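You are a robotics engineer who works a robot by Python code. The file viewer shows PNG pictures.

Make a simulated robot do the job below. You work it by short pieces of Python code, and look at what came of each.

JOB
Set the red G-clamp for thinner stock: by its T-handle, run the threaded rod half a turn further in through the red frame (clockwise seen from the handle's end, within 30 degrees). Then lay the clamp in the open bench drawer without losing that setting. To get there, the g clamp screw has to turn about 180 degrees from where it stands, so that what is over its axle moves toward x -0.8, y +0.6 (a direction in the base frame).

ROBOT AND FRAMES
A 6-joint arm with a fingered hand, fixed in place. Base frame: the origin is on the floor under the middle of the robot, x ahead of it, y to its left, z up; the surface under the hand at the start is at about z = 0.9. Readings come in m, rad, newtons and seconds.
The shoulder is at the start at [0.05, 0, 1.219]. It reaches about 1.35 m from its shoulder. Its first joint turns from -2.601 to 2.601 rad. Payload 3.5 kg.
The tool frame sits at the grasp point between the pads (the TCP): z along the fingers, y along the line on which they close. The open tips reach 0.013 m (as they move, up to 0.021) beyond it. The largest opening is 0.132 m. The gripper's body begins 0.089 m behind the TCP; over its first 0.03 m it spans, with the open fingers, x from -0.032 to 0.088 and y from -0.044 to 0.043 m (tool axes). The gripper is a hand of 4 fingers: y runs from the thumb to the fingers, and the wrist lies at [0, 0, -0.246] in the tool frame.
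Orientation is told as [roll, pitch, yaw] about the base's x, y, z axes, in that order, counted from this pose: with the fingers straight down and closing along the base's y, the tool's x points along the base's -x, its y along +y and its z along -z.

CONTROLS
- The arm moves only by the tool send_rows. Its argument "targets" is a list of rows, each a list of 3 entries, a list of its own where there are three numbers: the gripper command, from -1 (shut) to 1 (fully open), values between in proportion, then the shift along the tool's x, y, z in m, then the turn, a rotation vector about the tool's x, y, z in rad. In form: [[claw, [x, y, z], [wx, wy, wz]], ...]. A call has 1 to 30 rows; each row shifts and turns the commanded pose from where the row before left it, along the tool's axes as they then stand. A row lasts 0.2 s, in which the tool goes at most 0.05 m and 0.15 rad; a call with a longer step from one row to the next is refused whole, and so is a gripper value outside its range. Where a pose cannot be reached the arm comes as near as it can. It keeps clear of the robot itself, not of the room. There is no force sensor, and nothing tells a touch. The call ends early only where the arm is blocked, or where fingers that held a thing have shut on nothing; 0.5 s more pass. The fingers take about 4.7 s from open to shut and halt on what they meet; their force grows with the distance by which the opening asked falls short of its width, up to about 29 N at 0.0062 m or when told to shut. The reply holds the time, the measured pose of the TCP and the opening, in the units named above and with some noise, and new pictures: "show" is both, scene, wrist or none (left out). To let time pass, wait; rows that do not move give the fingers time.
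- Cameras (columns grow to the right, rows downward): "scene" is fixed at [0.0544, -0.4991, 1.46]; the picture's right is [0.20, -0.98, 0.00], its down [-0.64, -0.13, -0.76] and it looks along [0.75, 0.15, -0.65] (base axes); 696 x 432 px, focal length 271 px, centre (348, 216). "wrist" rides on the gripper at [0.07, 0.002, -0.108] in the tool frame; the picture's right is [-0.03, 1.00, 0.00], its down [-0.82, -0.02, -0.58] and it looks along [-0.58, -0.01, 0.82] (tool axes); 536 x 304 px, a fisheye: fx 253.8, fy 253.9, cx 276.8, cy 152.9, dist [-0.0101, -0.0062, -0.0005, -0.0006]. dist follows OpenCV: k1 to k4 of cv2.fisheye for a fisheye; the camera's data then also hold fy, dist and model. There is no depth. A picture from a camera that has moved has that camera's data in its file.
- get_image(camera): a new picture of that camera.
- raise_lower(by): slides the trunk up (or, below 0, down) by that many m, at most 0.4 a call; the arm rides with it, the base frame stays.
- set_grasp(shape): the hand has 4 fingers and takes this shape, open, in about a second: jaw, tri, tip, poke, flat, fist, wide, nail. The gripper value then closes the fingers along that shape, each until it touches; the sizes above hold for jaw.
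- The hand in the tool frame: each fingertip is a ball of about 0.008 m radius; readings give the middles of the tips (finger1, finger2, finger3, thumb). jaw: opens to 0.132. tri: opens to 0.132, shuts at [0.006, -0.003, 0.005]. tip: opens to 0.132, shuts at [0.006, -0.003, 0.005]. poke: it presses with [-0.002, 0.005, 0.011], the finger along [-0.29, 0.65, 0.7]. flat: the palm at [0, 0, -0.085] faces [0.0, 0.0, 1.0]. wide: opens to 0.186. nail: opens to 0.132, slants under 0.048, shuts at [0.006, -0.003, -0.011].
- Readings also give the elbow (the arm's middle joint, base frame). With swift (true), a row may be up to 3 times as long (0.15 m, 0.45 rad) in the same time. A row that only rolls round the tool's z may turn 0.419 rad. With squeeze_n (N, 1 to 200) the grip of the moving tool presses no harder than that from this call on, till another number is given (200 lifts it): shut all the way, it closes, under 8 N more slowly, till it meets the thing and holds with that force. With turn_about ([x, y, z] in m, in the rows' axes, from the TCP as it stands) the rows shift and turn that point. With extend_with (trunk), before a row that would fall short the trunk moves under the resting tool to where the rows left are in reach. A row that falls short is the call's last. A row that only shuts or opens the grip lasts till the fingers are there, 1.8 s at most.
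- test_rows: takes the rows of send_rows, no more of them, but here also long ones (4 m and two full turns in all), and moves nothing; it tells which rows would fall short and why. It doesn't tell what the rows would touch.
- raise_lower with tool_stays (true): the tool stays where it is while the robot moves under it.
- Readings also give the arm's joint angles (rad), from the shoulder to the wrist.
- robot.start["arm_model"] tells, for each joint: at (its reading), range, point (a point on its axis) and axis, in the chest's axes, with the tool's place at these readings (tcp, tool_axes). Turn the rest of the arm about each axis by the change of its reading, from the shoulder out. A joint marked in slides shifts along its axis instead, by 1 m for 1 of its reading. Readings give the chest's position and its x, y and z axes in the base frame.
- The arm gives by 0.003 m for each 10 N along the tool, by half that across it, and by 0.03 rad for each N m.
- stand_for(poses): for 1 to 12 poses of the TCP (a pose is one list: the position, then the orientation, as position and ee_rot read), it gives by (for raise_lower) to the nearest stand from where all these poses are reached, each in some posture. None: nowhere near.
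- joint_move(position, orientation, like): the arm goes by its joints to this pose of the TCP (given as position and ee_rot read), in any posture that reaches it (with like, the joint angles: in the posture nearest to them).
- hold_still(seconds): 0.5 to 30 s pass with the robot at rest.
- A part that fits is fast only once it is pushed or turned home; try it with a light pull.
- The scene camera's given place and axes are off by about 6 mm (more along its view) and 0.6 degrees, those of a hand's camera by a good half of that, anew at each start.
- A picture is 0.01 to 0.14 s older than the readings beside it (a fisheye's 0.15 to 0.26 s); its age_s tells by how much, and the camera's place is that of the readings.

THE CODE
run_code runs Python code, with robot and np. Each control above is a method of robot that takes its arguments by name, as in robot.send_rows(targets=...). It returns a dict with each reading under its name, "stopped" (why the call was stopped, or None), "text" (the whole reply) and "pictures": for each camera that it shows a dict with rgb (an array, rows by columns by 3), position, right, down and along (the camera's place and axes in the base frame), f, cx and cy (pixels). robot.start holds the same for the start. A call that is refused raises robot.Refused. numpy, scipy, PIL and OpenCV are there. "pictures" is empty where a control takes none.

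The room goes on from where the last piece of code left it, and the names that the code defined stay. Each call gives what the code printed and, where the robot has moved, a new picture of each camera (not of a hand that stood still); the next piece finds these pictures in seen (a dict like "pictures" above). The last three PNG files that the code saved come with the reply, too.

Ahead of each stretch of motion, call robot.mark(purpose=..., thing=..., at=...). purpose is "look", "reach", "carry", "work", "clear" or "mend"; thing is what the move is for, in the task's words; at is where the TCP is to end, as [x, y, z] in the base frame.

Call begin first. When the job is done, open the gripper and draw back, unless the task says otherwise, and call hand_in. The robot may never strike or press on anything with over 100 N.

Request:
begin()

```text
The code runs in /workdir/runs/start0.
time_s: 0.0
position: [0.7776, 0.1345, 0.9712]
ee_rot: [-0.001, 0.0, -0.001]
gripper_width: 0.1321
shape: jaw
fingertips: [[0.0179, 0.0736, 0.0049], [-0.0175, 0.0744, 0.0046], [-0.018, -0.0737, 0.0051], [0.0176, -0.0743, 0.0045]]
joint angles: [-0.182, 0.0, 0.131, 0.131, 0.0, -1.571, -1.389]
elbow: [0.6783, 0.1165, 1.2177]
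trunk travel left (down, up): [-0.884, 0.086]
chest position: [-0.0009, 0.0007, 1.2182]
chest axes: [[1.0, 0.0, 0.0], [0.0, 1.0, 0.0], [0.0, 0.0, 1.0]]
at 0 s; pictures: scene, wrist
```

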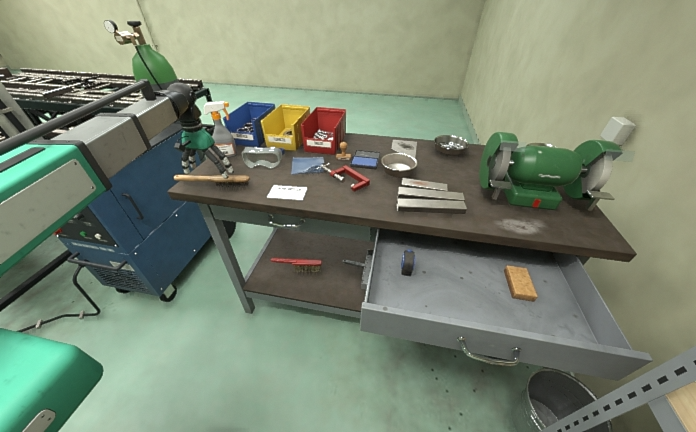

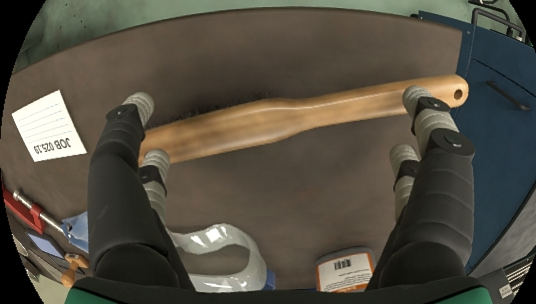

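```python
from PIL import Image
import cv2, json
s=robot.start
print({k:v for k,v in s.items() if k not in('pictures',)})
for c,p in s['pictures'].items():
    print(c,{k:v for k,v in p.items() if k!='rgb'})
sc=s['pictures']['scene']
Image.fromarray(sc['rgb']).crop((280,135,420,215)).resize((1260,720),Image.LANCZOS).save('a.png')
Image.fromarray(sc['rgb']).resize((1392,864),Image.LANCZOS).save('b.png')
Image.fromarray(s['pictures']['wrist']['rgb']).resize((1340,760),Image.LANCZOS).save('c.png')
```

```text
{'stopped': None, 'text': 'time_s: 0.0\nposition: [0.7776, 0.1345, 0.9712]\nee_rot: [-0.001, 0.0, -0.001]\ngripper_width: 0.1321\nshape: jaw\nfingertips: [[0.0179, 0.0736, 0.0049], [-0.0175, 0.0744, 0.0046], [-0.018, -0.0737, 0.0051], [0.0176, -0.0743, 0.0045]]\njoint angles: [-0.182, 0.0, 0.131, 0.131, 0.0, -1.571, -1.389]\nelbow: [0.6783, 0.1165, 1.2177]\ntrunk travel left (down, up): [-0.884, 0.086]\nchest position: [-0.0009, 0.0007, 1.2182]\nchest axes: [[1.0, 0.0, 0.0], [0.0, 1.0, 0.0], [0.0, 0.0, 1.0]]', 'time_s': 0.0, 'position': [0.7776, 0.1345, 0.9712], 'ee_rot': [-0.001, 0.0, -0.001], 'gripper_width': 0.1321, 'shape': 'jaw', 'fingertips': [[0.0179, 0.0736, 0.0049], [-0.0175, 0.0744, 0.0046], [-0.018, -0.0737, 0.0051], [0.0176, -0.0743, 0.0045]], 'joint angles': [-0.182, 0.0, 0.131, 0.131, 0.0, -1.571, -1.389], 'elbow': [0.6783, 0.1165, 1.2177], 'trunk travel left (down, up)': [-0.884, 0.086], 'chest position': [-0.0009, 0.0007, 1.2182], 'chest axes': [[1.0, 0.0, 0.0], [0.0, 1.0, 0.0], [0.0, 0.0, 1.0]], 'arm_model': {'at': [-0.18186, 0.00017, 0.1302, 0.1302, -0.00017, -1.5708, -1.38893], 'range': [[-2.56563, 2.56563], [0.0, 0.0], [0.0, 0.31416], [0.0, 0.31416], [-2.86234, 2.86234], [-2.00713, 2.00713], [-3.00197, 3.00197]], 'point': [[0.05, 0.0, -0.11], [0.05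, 0.0, 0.0], [0.5321, 0.0887, 0.0], [0.6797, 0.1158, 0.0], [0.6797, 0.1158, 0.0], [0.7781, 0.1339, 0.0], [0.7781, 0.1339, -0.065]], 'axis': [[0.0, 0.0, -1.0], [0.0, 0.0, 0.0], [0.9835, 0.1809, 0.0], [0.9835, 0.1809, 0.0], [0.9835, 0.1809, 0.0], [0.1809, -0.9835, 0.0001], [0.0, -0.0001, -1.0]], 'slides': [False, False, True, True, False, False, False], 'tcp': [0.7781, 0.1339, -0.2463], 'tool_axes': [[-1.0, 0.0, 0.0], [0.0, 1.0, -0.0001], [0.0, -0.0001, -1.0]]}}
scene {'position': array([ 0.0544, -0.4991,  1.46  ]), 'right': array([ 0.1996, -0.9799,  0.    ]), 'down': array([-0.6362, -0.1296, -0.7606]), 'along': array([ 0.7453,  0.1518, -0.6493]), 'f': 271.1, 'cx': 348.0, 'cy': 216.0, 'age_s': 0.045}
wrist {'position': array([0.7072, 0.1362, 1.08  ]), 'right': array([0.0261, 0.9997, 0.0013]), 'down': array([ 0.8166, -0.0221,  0.5768]), 'along': array([ 0.5766, -0.014 , -0.8169]), 'f': 253.8, 'cx': 276.8, 'cy': 152.9, 'fy': 253.9, 'dist': array([-0.0101, -0.0062, -0.0005, -0.0006]), 'model': 'fisheye', 'age_s': 0.197}
at 0 s; pictures: a.png, b.png, c.png
```

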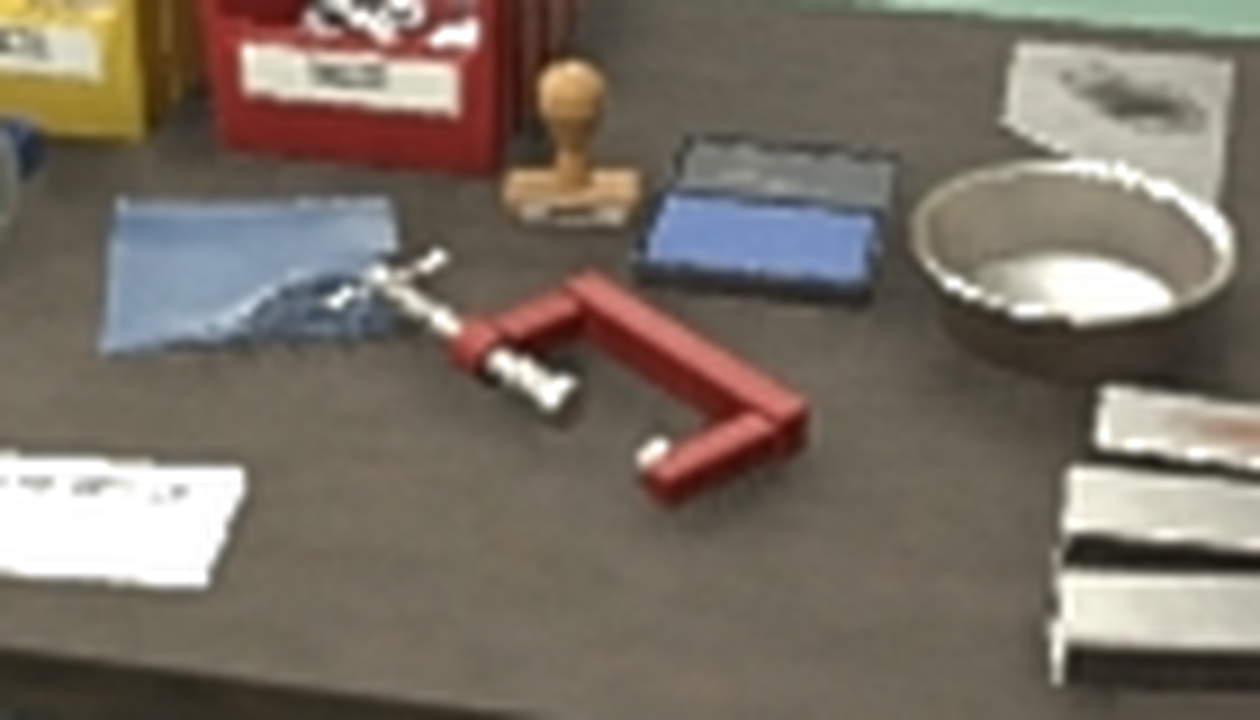

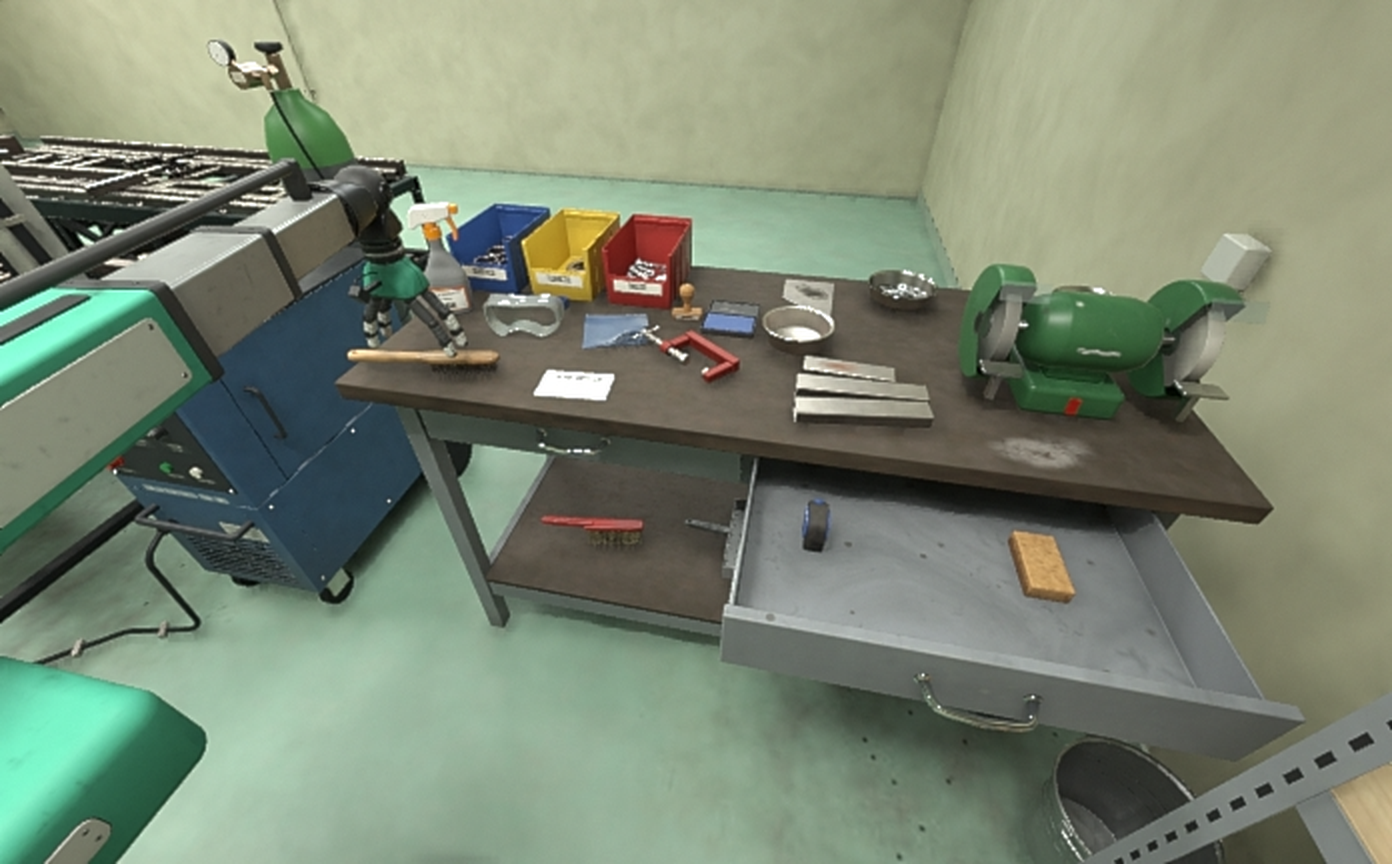

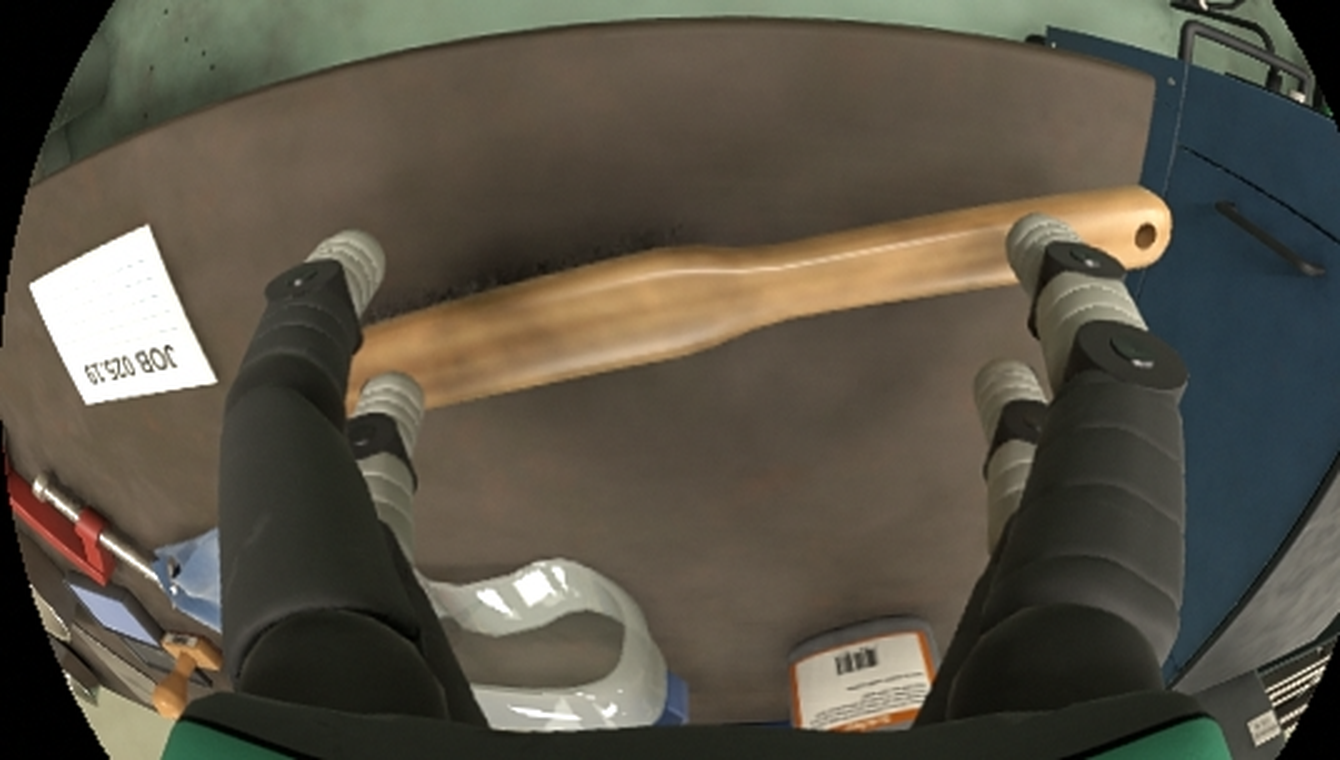

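```python
from scipy.spatial.transform import Rotation as Rot
def ray(p,u,v):
    if p.get('model')=='fisheye':
        K=np.array([[p['f'],0,p['cx']],[0,p['fy'],p['cy']],[0,0,1]])
        x=(u-p['cx'])/p['f']; y=(v-p['cy'])/p['fy']; td=np.hypot(x,y); t=td; k=p['dist']
        for i in range(20):
            t=td/(1+k[0]*t**2+k[1]*t**4+k[2]*t**6+k[3]*t**8)
        d=np.array([np.sin(t)*x/max(td,1e-9),np.sin(t)*y/max(td,1e-9),np.cos(t)])
    else:
        d=np.array([(u-p['cx'])/p['f'],(v-p['cy'])/p['f'],1.])
    w=d[0]*np.array(p['right'])+d[1]*np.array(p['down'])+d[2]*np.array(p['along'])
    return w/np.linalg.norm(w)
def onz(p,u,v,z):
    d=ray(p,u,v); o=np.array(p['position']); return o+d*(z-o[2])/d[2]
def proj(p,X):
    d=np.array(X)-np.array(p['position']); x,y,z=d@p['right'],d@p['down'],d@p['along']
    if p.get('model')=='fisheye':
        r=np.hypot(x,y); t=np.arctan2(r,z); k=p['dist']; td=t*(1+k[0]*t**2+k[1]*t**4+k[2]*t**6+k[3]*t**8)
        return np.array([p['cx']+p['f']*td*x/r,p['cy']+p['fy']*td*y/r])
    return np.array([p['cx']+p['f']*x/z,p['cy']+p['f']*y/z])
def tri(obs):
    A=np.zeros((3,3));b=np.zeros(3)
    for p,u,v in obs:
        d=ray(p,u,v);M=np.eye(3)-np.outer(d,d);A+=M;b+=M@np.array(p['position'])
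    X=np.linalg.solve(A,b)
    return X,[np.round(proj(p,X)-[u,v],1) for p,u,v in obs]
np.set_printoptions(precision=4,suppress=True)
for n,(u,v) in dict(hub=(378,275),e1=(437,257),e2=(335,298),boss=(478,345),pad=(555,392),c1=(590,285),c2=(795,410),c3=(660,480),anv=(650,455)).items():
    print(n,onz(sc,280+u/9-.5,135+v/9-.5,0.912))
wr=s['pictures']['wrist']
# paper corners
for a,b in [((534/2,396/2),(148/2.5,225/2.5)),((546/2,370/2),(217/2.5,382/2.5)),((615/2,373/2),(87/2.5,404/2.5)),((606/2,400/2),(30/2.5,285/2.5))]:
    print(tri([(sc,a[0]-.5,a[1]-.5),(wr,b[0]-.5,b[1]-.5)]))
ims=[robot.get_image(camera='scene')['pictures']['scene']['rgb'].astype(float) for i in range(8)]
m=np.mean(ims,0).astype(np.uint8)
scene0=m
Image.fromarray(m).crop((305,150,385,200)).resize((1280,800),Image.BICUBIC).save('a.png')
ims=[robot.get_image(camera='wrist')['pictures']['wrist']['rgb'].astype(float) for i in range(8)]
m=np.mean(ims,0).astype(np.uint8)
Image.fromarray(m).crop((0,170,120,290)).resize((960,960),Image.BICUBIC).save('b.png')
```

```text
hub [ 0.9692 -0.2048  0.912 ]
e1 [ 0.9899 -0.2264  0.912 ]
e2 [ 0.9463 -0.1918  0.912 ]
boss [ 0.921  -0.2625  0.912 ]
pad [ 0.8916 -0.3026  0.912 ]
c1 [ 0.9795 -0.2988  0.912 ]
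c2 [ 0.898  -0.4019  0.912 ]
c3 [ 0.8375 -0.3571  0.912 ]
anv [ 0.8539 -0.3499  0.912 ]
(array([ 0.7459, -0.0723,  0.9009]), [array([ 1. , -1.6]), array([ 2.4, -6.3])])
(array([ 0.8184, -0.0624,  0.9052]), [array([ 0.5, -1.3]), array([ 1.4, -4.9])])
(array([ 0.8328, -0.1888,  0.9036]), [array([ 0.2, -0.8]), array([ 0.5, -2.2])])
(array([ 0.7585, -0.1977,  0.9004]), [array([ 0.6, -1.3]), array([ 1.2, -3.7])])
at 0 s; pictures: a.png, b.png
```

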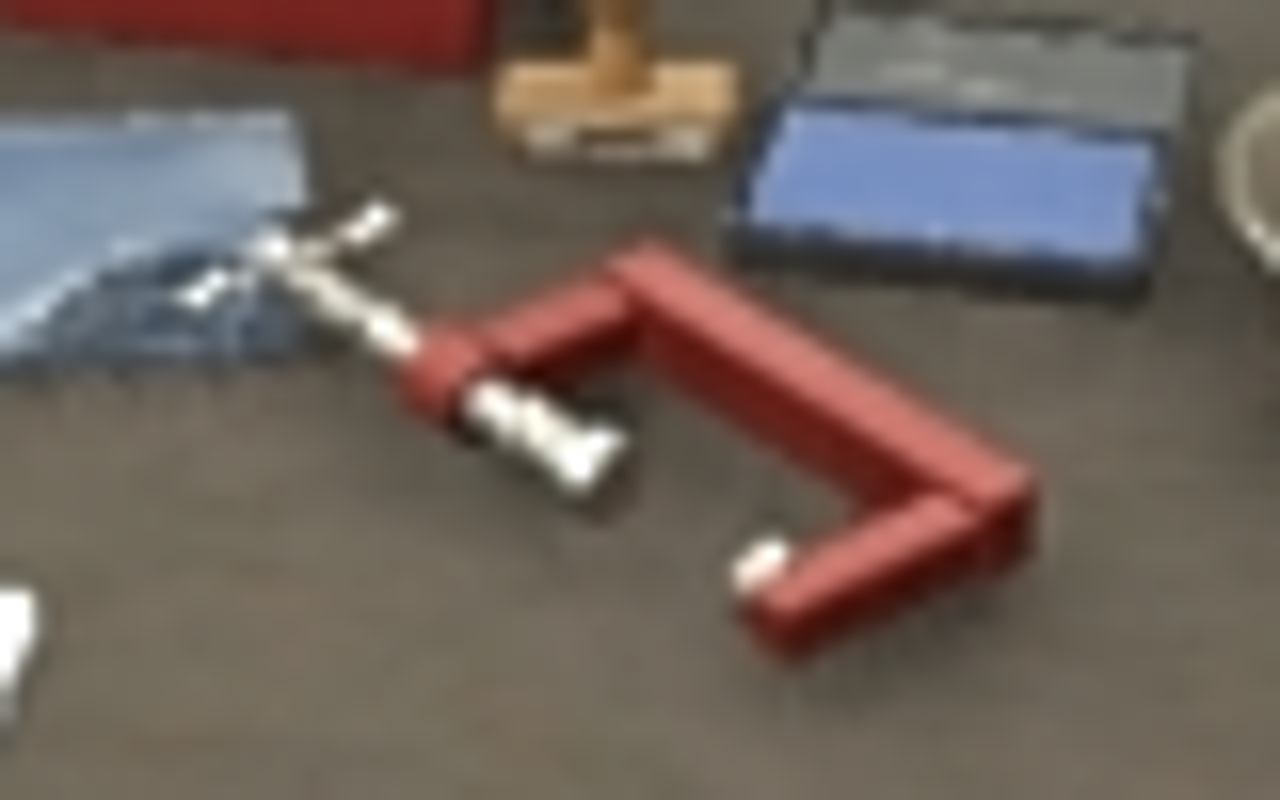

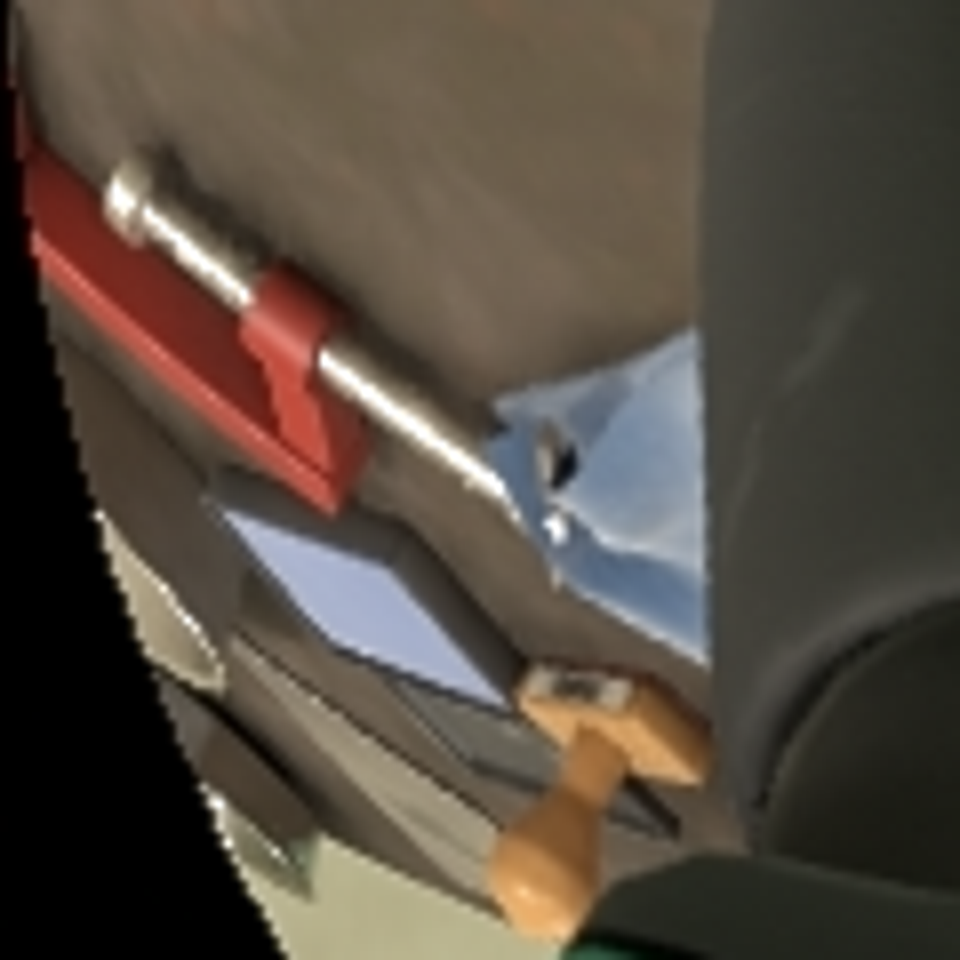

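```python
def S(u,v,z): return onz(sc,u/2-.5,v/2-.5,z)
print('edge',S(337,383,.9),S(760,441,.9),S(1271,509,.9))
print('edge wrist',[onz(wr,u/2.5-.5,v/2.5-.5,.9) for u,v in[(30,187),(300,72),(700,17),(1153,76)]])
for z in (.86,.84,.82):
    print(z,'drawer top',S(724,605,z),S(1302,716,z),S(755,460,z),S(1155,514,z))
for z in (.77,.75,.73):
    print(z,'floor',S(1195,685,z),S(1110,512,z),'tape',S(815,550,z),'block',S(1027,597,z),S(1010,545,z))
print('bars',S(795,422,.9),S(933,425,.9),S(803,368,.9))
print('bowl',S(798,345,.9))
print('paper',[S(*a,.9) for a in [(534,396),(546,370),(615,373),(606,400)]])
print('rag',[S(*a,.9) for a in [(583,348),(586,314),(647,314),(648,345)]])
Image.fromarray(scene0).crop((340,210,660,390)).resize((1280,720),Image.BICUBIC).save('a.png')
Image.fromarray(scene0).crop((200,160,440,300)).resize((1200,700),Image.BICUBIC).save('b.png')
```

```text
edge [0.7036 0.2883 0.9   ] [ 0.698  -0.4686  0.9   ] [ 0.697  -1.1686  0.9   ]
edge wrist [array([ 0.7148, -0.1706,  0.9   ]), array([0.7127, 0.0142, 0.9   ]), array([0.7135, 0.1381, 0.9   ]), array([0.7149, 0.2872, 0.9   ])]
0.86 drawer top [ 0.4272 -0.4574  0.86  ] [ 0.4191 -1.0779  0.86  ] [ 0.6961 -0.4637  0.86  ] [ 0.6984 -1.0459  0.86  ]
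0.84 drawer top [ 0.4397 -0.456   0.84  ] [ 0.4312 -1.0971  0.84  ] [ 0.7175 -0.4625  0.84  ] [ 0.7199 -1.0641  0.84  ]
0.82 drawer top [ 0.4521 -0.4546  0.82  ] [ 0.4434 -1.1164  0.82  ] [ 0.7389 -0.4614  0.82  ] [ 0.7413 -1.0824  0.82  ]
0.77 floor [ 0.4899 -1.0554  0.77  ] [ 0.7848 -1.056   0.77  ] tape [ 0.607 -0.575  0.77 ] block [ 0.5835 -0.8787  0.77  ] [ 0.6783 -0.8761  0.77  ]
0.75 floor [ 0.5025 -1.0715  0.75  ] [ 0.806  -1.0721  0.75  ] tape [ 0.623  -0.5772  0.75  ] block [ 0.5989 -0.8897  0.75  ] [ 0.6963 -0.8871  0.75  ]
0.73 floor [ 0.5152 -1.0876  0.73  ] [ 0.8272 -1.0883  0.73  ] tape [ 0.639  -0.5794  0.73  ] block [ 0.6142 -0.9007  0.73  ] [ 0.7144 -0.898   0.73  ]
bars [ 0.7561 -0.5191  0.9   ] [ 0.793  -0.7385  0.9   ] [ 0.9179 -0.5234  0.9   ]
bowl [ 0.9977 -0.5094  0.9   ]
paper [array([ 0.7375, -0.0724,  0.9   ]), array([ 0.8168, -0.0601,  0.9   ]), array([ 0.8328, -0.1876,  0.9   ]), array([ 0.7514, -0.1981,  0.9   ])]
rag [array([ 0.9028, -0.0996,  0.9   ]), array([ 1.0343, -0.057 ,  0.9   ]), array([ 1.0604, -0.1849,  0.9   ]), array([ 0.9388, -0.2207,  0.9   ])]
at 0 s; pictures: a.png, b.png
```

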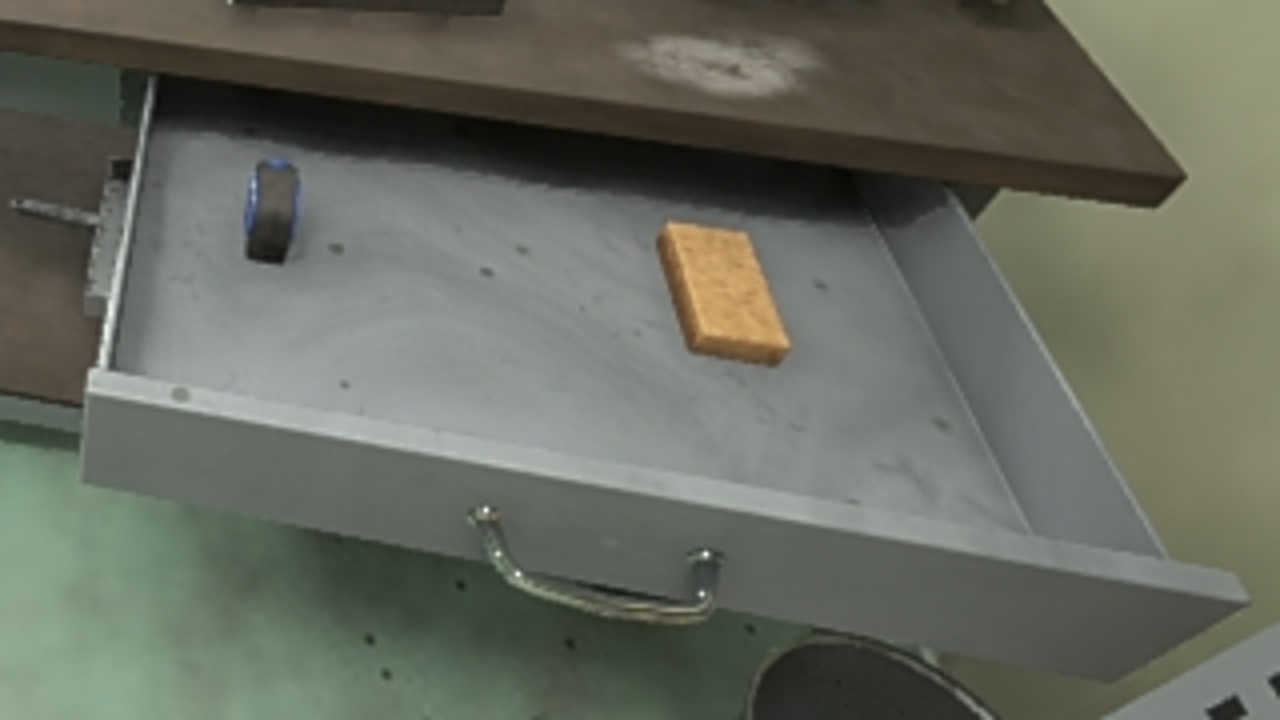

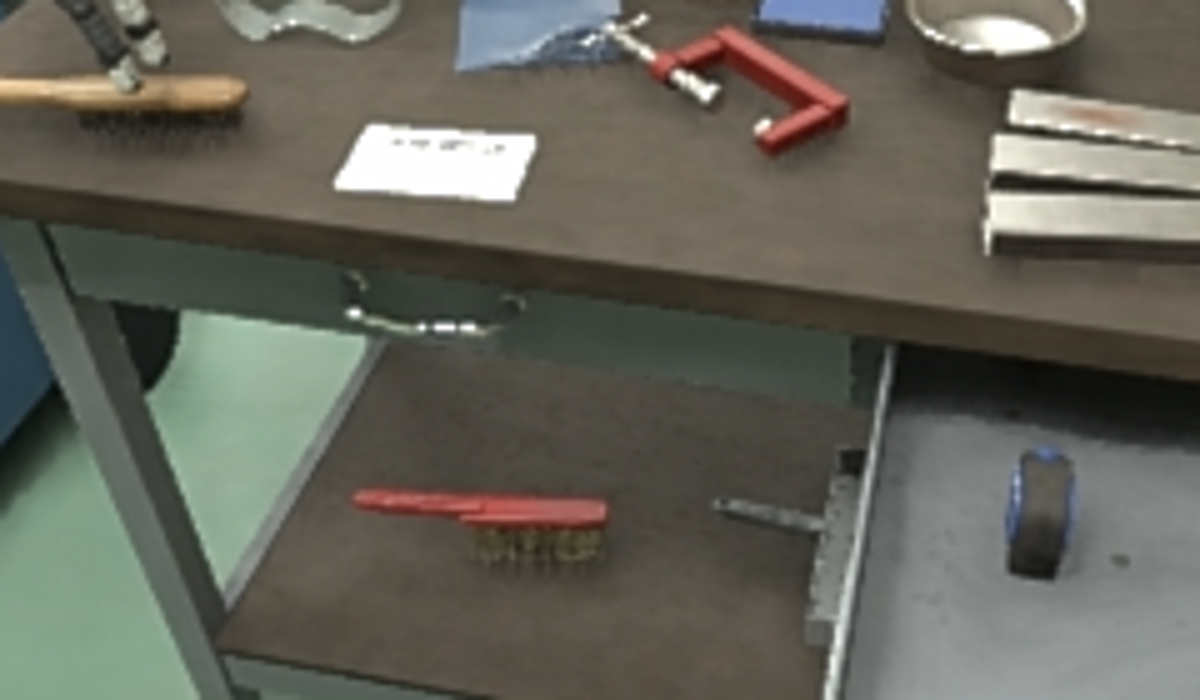

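```python
R0=np.diag([-1.,1,-1])
def RR(rpy): return Rot.from_euler('xyz',rpy).as_matrix()@R0
def rpy(R): return Rot.from_matrix(R@R0.T).as_euler('xyz')
def yawR(d): return RR([0,0,np.radians(d)])
cur=dict(p=np.array(s['position']),R=RR(s['ee_rot']),g=1.0)
def gv(w): return float(np.clip(2*w/0.132-1,-1,1))
def rows_from(poses,start=None):
    st=start or cur
    p,R=st['p'],st['R'];rows=[]
    for q,Q,g in poses:
        rows.append([float(g),(R.T@(q-p)).tolist(),Rot.from_matrix(R.T@Q).as_rotvec().tolist()]);p,R=q,Q
    return rows
def seg(a,b,n=None,v=0.04,w=0.13):
    p,R,g=a;q,Q,h=b;q=np.array(q,float)
    rv=Rot.from_matrix(R.T@Q).as_rotvec()
    n=n or max(1,int(np.ceil(max(np.linalg.norm(q-p)/v,np.linalg.norm(rv)/w))))
    return [(p+(q-p)*t,R@Rot.from_rotvec(rv*t).as_matrix(),g+(h-g)*t) for t in np.arange(1,n+1)/n]
def here(): return (cur['p'],cur['R'],cur['g'])
def go(poses,**kw):
    global last
    r=robot.send_rows(targets=rows_from(poses),**kw);last=r
    cur['p'],cur['R'],cur['g']=poses[-1]
    print(r['text'])
    print('stopped',r['stopped'],'err',np.array(r['position'])-cur['p'],Rot.from_matrix(cur['R'].T@RR(r['ee_rot'])).as_rotvec())
    return r
P1=seg(here(),([0.93,-0.2,1.03],yawR(-90),0.3))
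print(robot.test_rows(targets=rows_from(P1))['text'])
P2=P1+seg(P1[-1],([0.94,-0.34,0.98],yawR(-127),0))
P2+=seg(P2[-1],([0.94,-0.34,0.917],yawR(-127),0))
print(robot.test_rows(targets=rows_from(P2))['text'])
RH=np.array([[0,1,0],[0,0,1],[1,0,0.]]).T
print(RH,rpy(RH))
P3=[P2[-1],(np.array([.79,-.29,.95]),yawR(0),0),(np.array([.62,-.35,.95]),RH,0),(np.array([.67,-.35,.912]),RH,0)]
print(robot.test_rows(targets=rows_from(P3))['text'])
print(robot.stand_for(poses=[[.67,-.35,.912]+rpy(RH).tolist()])['text'])
```

```text
would fall short: row 1, 2, 3, 4, 5, 6, 7, 8, 9, 10, 11, 12, 13 (row 1: the arm can't take that pose from this posture; short by 0.019 m and 0.087 rad; no clear posture reaches the last pose from here; with extend_with the robot looks for a place from which the rows are in reach)
fingertips at the last pose, as now bent (base frame): [[1.005, -0.182, 1.026], [1.005, -0.218, 1.026], [0.857, -0.219, 1.026], [0.857, -0.183, 1.026]]
would fall short: row 1, 2, 3, 4, 5, 6, 7, 8, 9, 10, 11, 12, 13, 14, 15, 16, 17, 18, 19, 20 (row 1: the arm can't take that pose from this posture; short by 0.019 m and 0.087 rad; no clear posture reaches the last pose from here; with extend_with the robot looks for a place from which the rows are in reach)
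fingertips at the last pose, as now bent (base frame): [[1.011, -0.371, 0.913], [0.989, -0.4, 0.913], [0.871, -0.311, 0.913], [0.892, -0.282, 0.913]]
[[0. 0. 1.]
 [1. 0. 0.]
 [0. 1. 0.]] [ 1.5708  0.     -1.5708]
would fall short: row 1, 2, 3, 4 (row 1: the arm can't take that pose from this posture; short by 0.482 m and 2.112 rad; no clear posture reaches the last pose from here; with extend_with the robot looks for a place from which the rows are in reach)
fingertips at the last pose, as now bent (base frame): [[0.676, -0.333, 0.987], [0.676, -0.369, 0.987], [0.676, -0.369, 0.839], [0.676, -0.333, 0.839]]
by: None
at 0 s; pictures: scene, wrist
```

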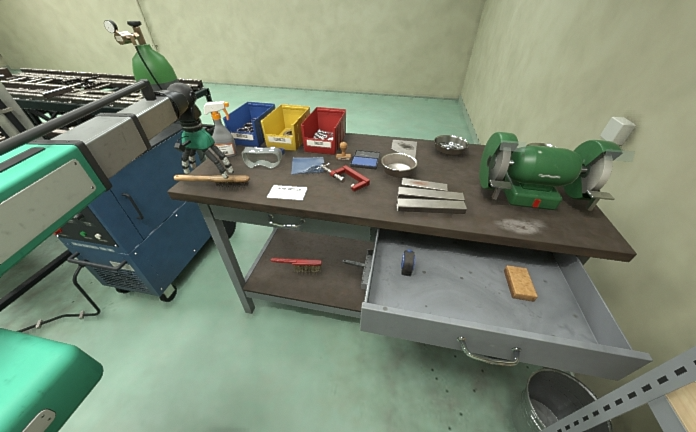

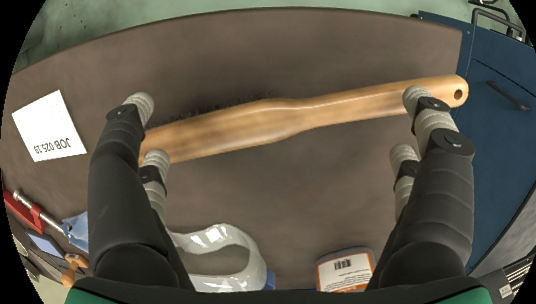

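```python
def T(rows): print(robot.test_rows(targets=rows)['text'].split('\n')[0])
for d in ([.03,0,0],[0,-.03,0],[0,0,-.002],[0,0,-.005],[0,0,-.03],[0,0,.005],[0,0,.03],[0,0,.06]):
    print(d,end=' ');T([[1,d,[0,0,0]]])
for w in ([.1,0,0],[0,.1,0],[0,0,.1],[0,0,-.1]):
    print('w',w,end=' ');T([[1,[0,0,0],w]])
T(rows_from(seg(here(),([0.93,-0.2,cur['p'][2]],yawR(-90),0.3))))
for pose in ([.94,-.34,.917,0,0,-2.217],[.94,-.34,1.0,0,0,-2.217],[.79,-.29,.917,0,0,0],[.58,-.74,.77,0,0,1.57],[.67,-.35,.912,1.5708,0,-1.5708],[.67,-.45,.912,1.5708,0,-1.5708],[.8,-.35,.912,1.5708,0,-1.5708],[.67,-.35,1.1,1.5708,0,-1.5708],[.8,-.35,1.1,1.5708,0,-1.5708],[.8,-.35,1.218,1.5708,0,-1.5708]):
    print(pose,robot.stand_for(poses=[pose])['text'])
```

```text
[0.03, 0, 0] every row is in reach
[0, -0.03, 0] every row is in reach
[0, 0, -0.002] every row is in reach
[0, 0, -0.005] would fall short: row 1 (row 1: the arm can't take that pose from this posture; short by 0.005 m and 0.0 rad; no clear posture reaches the last pose from here; with extend_with the robot looks for a place from which the rows are in reach)
[0, 0, -0.03] would fall short: row 1 (row 1: the arm can't take that pose from this posture; short by 0.03 m and 0.0 rad; no clear posture reaches the last pose from here; with extend_with the robot looks for a place from which the rows are in reach)
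[0, 0, 0.005] would fall short: row 1 (row 1: the arm can't take that pose from this posture; short by 0.005 m and 0.0 rad; no clear posture reaches the last pose from here; with extend_with the robot looks for a place from which the rows are in reach)
[0, 0, 0.03] would fall short: row 1 (row 1: the arm can't take that pose from this posture; short by 0.03 m and 0.0 rad; no clear posture reaches the last pose from here; with extend_with the robot looks for a place from which the rows are in reach)
[0, 0, 0.06] would fall short: row 1 (row 1: the arm can't take that pose from this posture; short by 0.06 m and 0.0 rad; no clear posture reaches the last pose from here; with extend_with the robot looks for a place from which the rows are in reach)
w [0.1, 0, 0] every row is in reach
w [0, 0.1, 0] every row is in reach
w [0, 0, 0.1] every row is in reach
w [0, 0, -0.1] every row is in reach
every row is in reach
[0.94, -0.34, 0.917, 0, 0, -2.217] by: None
[0.94, -0.34, 1.0, 0, 0, -2.217] by: None
[0.79, -0.29, 0.917, 0, 0, 0] by: None
[0.58, -0.74, 0.77, 0, 0, 1.57] by: None
[0.67, -0.35, 0.912, 1.5708, 0, -1.5708] by: None
[0.67, -0.45, 0.912, 1.5708, 0, -1.5708] by: None
[0.8, -0.35, 0.912, 1.5708, 0, -1.5708] by: None
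[0.67, -0.35, 1.1, 1.5708, 0, -1.5708] by: None
[0.8, -0.35, 1.1, 1.5708, 0, -1.5708] by: None
[0.8, -0.35, 1.218, 1.5708, 0, -1.5708] by: 0.0
at 0 s; pictures: scene, wrist
```

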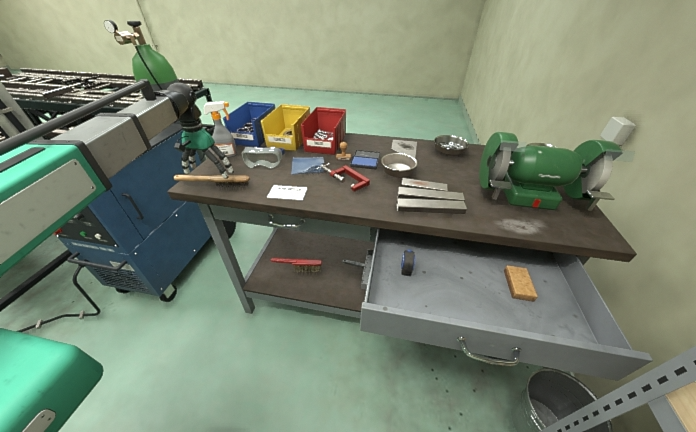

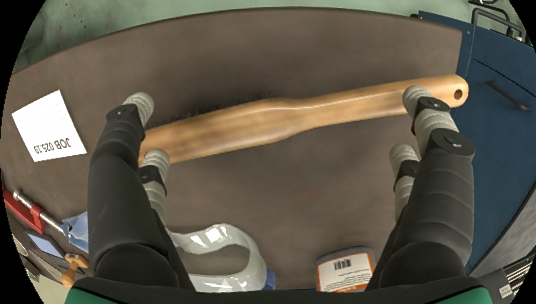

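```python
print('brush hole',tri([(sc,355/2-.5,354/2-.5),(wr,1146/2.5-.5,236/2.5-.5)]))
print('goggles',S(490,335,.9),S(555,335,.9))
P1=seg(here(),([0.92,-0.235,1.005],yawR(-100),0.3),n=16)
P1=[(np.array([p[0],p[1],min(1.005,cur['p'][2]+0.004*(i+1))]),R,g) for i,(p,R,g) in enumerate(P1)]
robot.mark(purpose='reach',thing='red G-clamp frame',at=[0.94,-0.345,0.917])
r=go(P1)
```

```text
brush hole (array([0.7641, 0.2826, 0.9227]), [array([1.1, 0.3]), array([ 3.9, -0.6])])
goggles [0.9123 0.1019 0.9   ] [ 0.9385 -0.0266  0.9   ]
time_s: 0.7
position: [0.7847, 0.1183, 0.974]
ee_rot: [0.0, 0.0, -0.069]
gripper_width: 0.1278
shape: jaw
fingertips: [[0.018, 0.0719, 0.0052], [-0.0179, 0.0706, 0.0047], [-0.0178, -0.0707, 0.0052], [0.018, -0.0735, 0.0063]]
joint angles: [-0.161, 0.0, 0.131, 0.131, 0.0, -1.571, -1.34]
elbow: [0.6839, 0.1041, 1.2187]
out of reach, approached as far as the arm can: row 1 (row 1: the arm can't take that pose from this posture; short by 0.009 m and 0.035 rad)
joints allow a turn about the tool's z of: [4.189, -1.571]
trunk travel left (down, up): [-0.884, 0.086]
chest position: [-0.0009, 0.0008, 1.2182]
chest axes: [[1.0, 0.0, 0.0], [0.0, 1.0, -0.0001], [0.0, 0.0001, 1.0]]
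stopped None err [-0.1353  0.3533 -0.031 ] [ 0.     -0.     -1.6763]
at 1 s; pictures: scene, wrist
```

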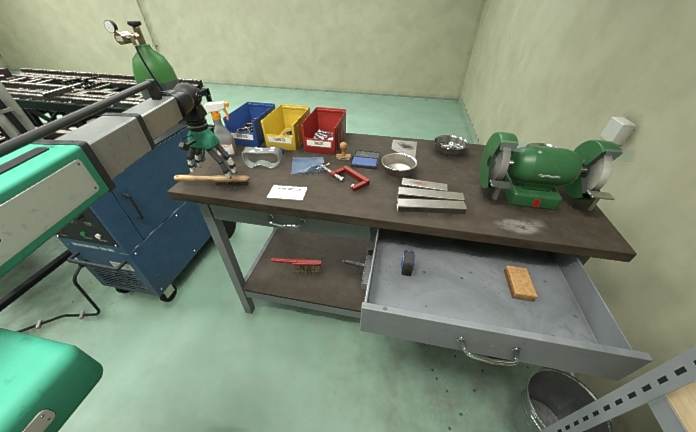

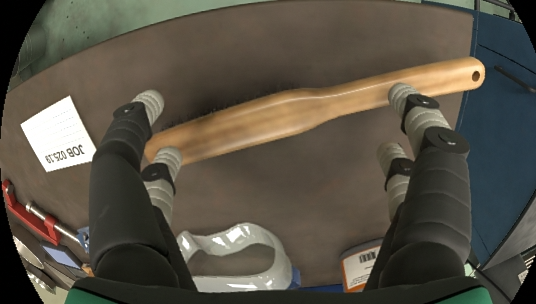

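```python
def sync(r):
    global last
    last=r
    cur['p']=np.array(r['position']);cur['R']=RR(r['ee_rot'])
def brief(r):
    print('\n'.join(l for l in r['text'].split('\n') if not l.startswith(('chest axes','elbow','shape'))),'\nstopped',r['stopped'])
def go(poses,**kw):
    rows=rows_from(poses)
    t=robot.test_rows(targets=rows)['text']
    if not t.startswith('every row'):
        print('NOT SENT',t);raise RuntimeError('unreachable')
    r=robot.send_rows(targets=rows,**kw);sync(r);cur['g']=poses[-1][2]
    brief(r)
    print('err',cur['p']-poses[-1][0],Rot.from_matrix(poses[-1][1].T@cur['R']).as_rotvec())
    return r
def lift(by,**kw):
    r=robot.raise_lower(by=float(by),**kw);sync(r);brief(r);return r
r=lift(0.03)
cur['g']=0.95
P1=seg(here(),([0.92,-0.225,cur['p'][2]],yawR(-100),0.3),n=16)
r=go(P1)
```

```text
time_s: 1.5
position: [0.784, 0.1176, 1.0038]
ee_rot: [0.0, 0.0, -0.069]
gripper_width: 0.1298
fingertips: [[0.018, 0.0716, 0.005], [-0.0176, 0.0721, 0.0055], [-0.0181, -0.0723, 0.0047], [0.018, -0.0735, 0.0063]]
joint angles: [-0.161, 0.0, 0.131, 0.131, 0.0, -1.571, -1.34]
trunk travel left (down, up): [-0.914, 0.056]
chest position: [0.0001, 0.0005, 1.2505] 
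stopped None
time_s: 5.6
position: [0.9209, -0.2247, 1.0022]
ee_rot: [0.004, 0.002, -1.748]
gripper_width: 0.0844
fingertips: [[0.018, 0.0512, 0.0057], [-0.0177, 0.0515, 0.0058], [-0.0178, -0.0512, 0.006], [0.0181, -0.0508, 0.0048]]
joint angles: [0.253, 0.0, 0.209, 0.209, 0.002, -1.567, -0.075]
joints allow a turn about the tool's z of: [2.967, -2.793]
trunk travel left (down, up): [-0.914, 0.056]
chest position: [0.0006, 0.0003, 1.2484] 
stopped None
err [ 0.0009  0.0003 -0.0016] [-0.004   0.002   0.0027]
at 6 s; pictures: scene, wrist
```

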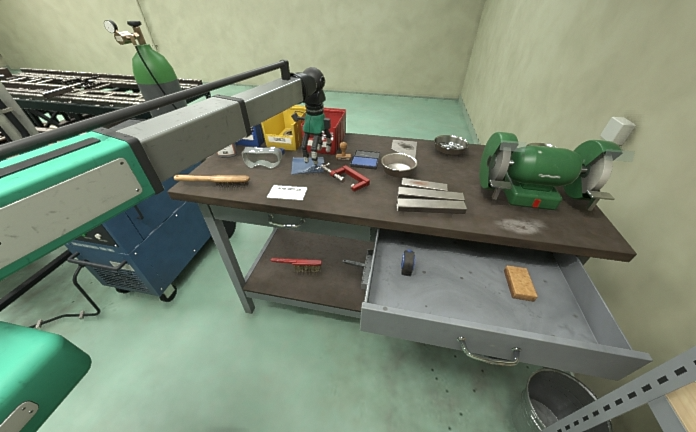

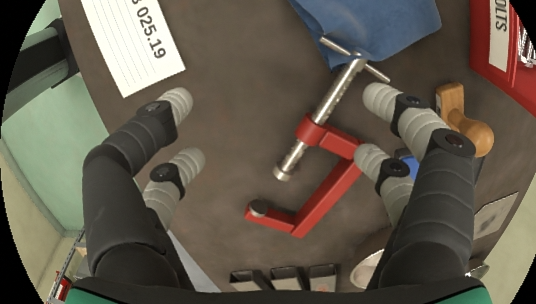

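```python
def snap(cam,n=6):
    ps=[robot.get_image(camera=cam)['pictures'][cam] for i in range(n)]
    p=dict(ps[-1]);p['rgb']=np.mean([q['rgb'].astype(float) for q in ps],0).round().astype(np.uint8)
    for k in('position','right','down','along'): p[k]=np.mean([q[k] for q in ps],0)
    return p
def crop(p,box,k,name): Image.fromarray(p['rgb']).crop(box).resize(((box[2]-box[0])*k,(box[3]-box[1])*k),Image.BICUBIC).save(name)
def projN(p,X):
    d=X-np.array(p['position']); x,y,z=d@p['right'],d@p['down'],d@p['along']
    if p.get('model')=='fisheye':
        r=np.hypot(x,y)+1e-12; t=np.arctan2(r,z); k=p['dist']; td=t*(1+k[0]*t**2+k[1]*t**4+k[2]*t**6+k[3]*t**8)
        return p['cx']+p['f']*td*x/r,p['cy']+p['fy']*td*y/r
    return p['cx']+p['f']*x/z,p['cy']+p['f']*y/z
def ortho(p,x0,x1,y0,y1,z,name,res=0.00025,step=0.02):
    xs=np.arange(x1,x0,-res);ys=np.arange(y1,y0,-res)
    X=np.stack(np.broadcast_arrays(xs[:,None],ys[None,:],z),-1)
    u,v=projN(p,X)
    im=cv2.remap(p['rgb'],u.astype(np.float32),v.astype(np.float32),cv2.INTER_CUBIC)
    ov=im.copy()
    for x in np.arange(np.ceil(x0/step)*step,x1,step):
        i=int(round((x1-x)/res));cv2.line(ov,(0,i),(im.shape[1],i),(255,255,0),1);cv2.putText(im,'%.2f'%x,(2,i-2),0,.45,(255,255,0));cv2.putText(ov,'%.2f'%x,(2,i-2),0,.45,(255,255,0))
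    for y in np.arange(np.ceil(y0/step)*step,y1,step):
        i=int(round((y1-y)/res));cv2.line(ov,(i,0),(i,im.shape[0]),(255,255,0),1);cv2.putText(im,'%.2f'%y,(i+2,12),0,.45,(255,255,0));cv2.putText(ov,'%.2f'%y,(i+2,12),0,.45,(255,255,0))
    Image.fromarray(cv2.addWeighted(im,.75,ov,.25,0)).save(name)
w1=snap('wrist')
crop(w1,(220,10,420,250),5,'a.png')
ortho(w1,.80,1.06,-.44,-.16,.912,'b.png')
print(w1['position'])
```

```text
[ 0.9315 -0.1569  1.1096]
at 6 s; pictures: a.png, b.png
```

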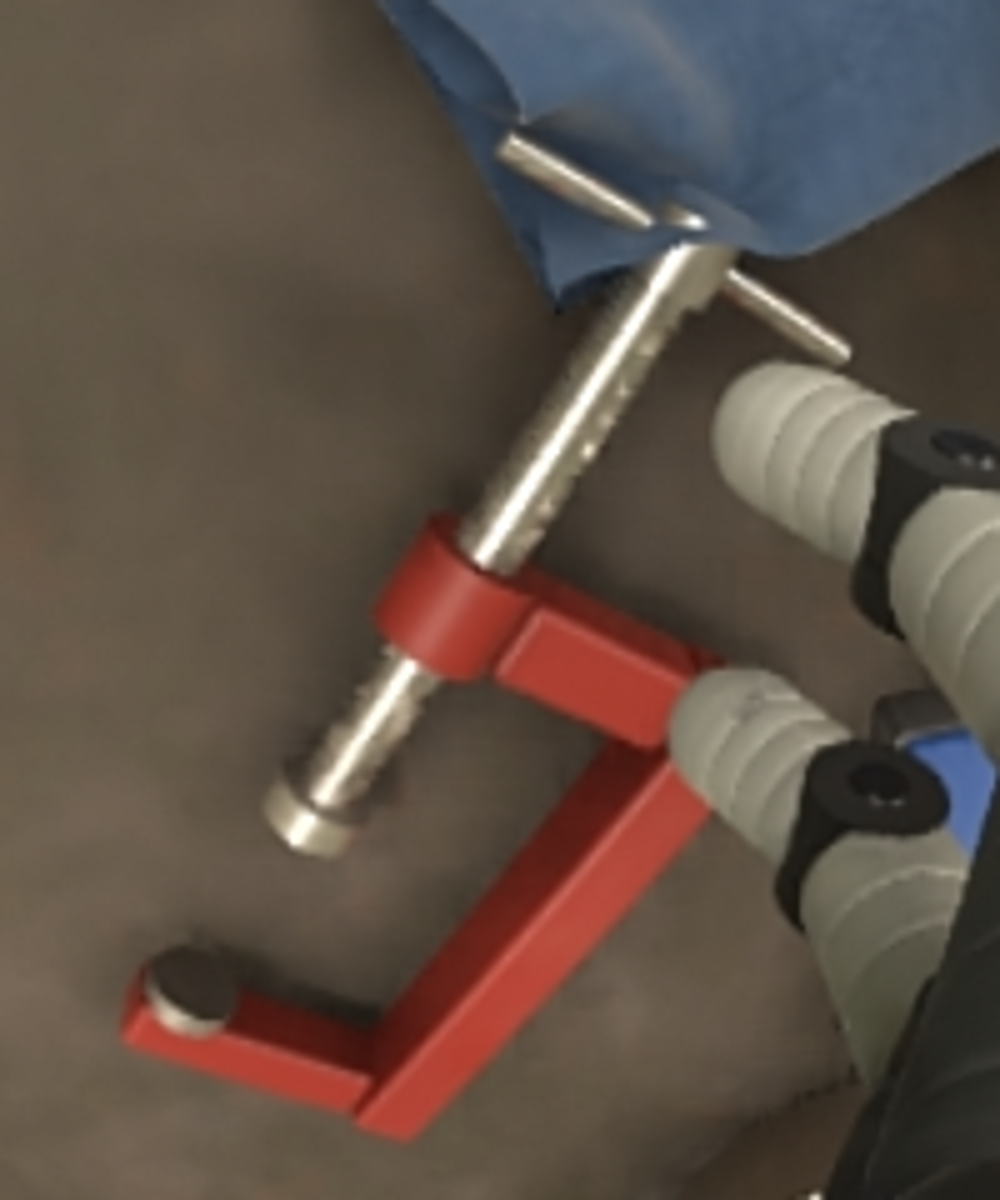

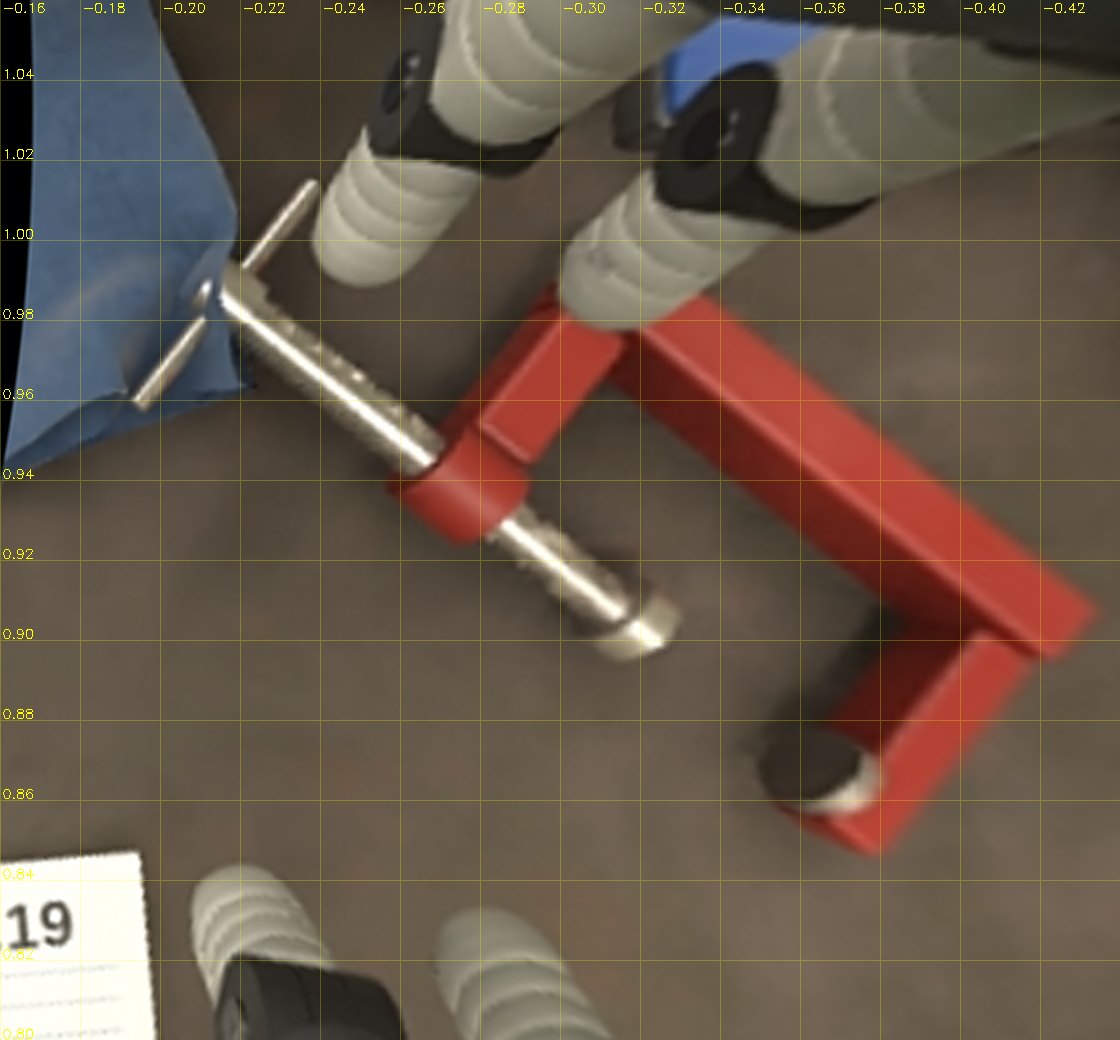

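```python
P=seg(here(),([0.953,-0.349,cur['p'][2]],yawR(-128.7),gv(0.036)),n=9)
r=go(P)
w2=snap('wrist')
crop(w2,(140,0,420,240),4,'a.png')
ortho(w2,.80,1.06,-.44,-.16,.912,'b.png')
print(w2['position'])
```

```text
time_s: 8.0
position: [0.9512, -0.348, 1.0025]
ee_rot: [-0.005, -0.002, -2.245]
gripper_width: 0.0365
fingertips: [[0.0176, 0.0264, 0.0048], [-0.0178, 0.0255, 0.0052], [-0.0186, -0.0261, 0.0048], [0.0176, -0.0257, 0.005]]
joint angles: [0.368, 0.0, 0.244, 0.244, -0.002, -1.576, 0.305]
joints allow a turn about the tool's z of: [2.618, -3.316]
trunk travel left (down, up): [-0.914, 0.056]
chest position: [0.0005, 0.0003, 1.2484] 
stopped None
err [-0.0018  0.001   0.0003] [ 0.005  -0.002  -0.0012]
[ 0.9971 -0.294   1.1089]
at 8 s; pictures: scene, wrist, a.png, b.png
```

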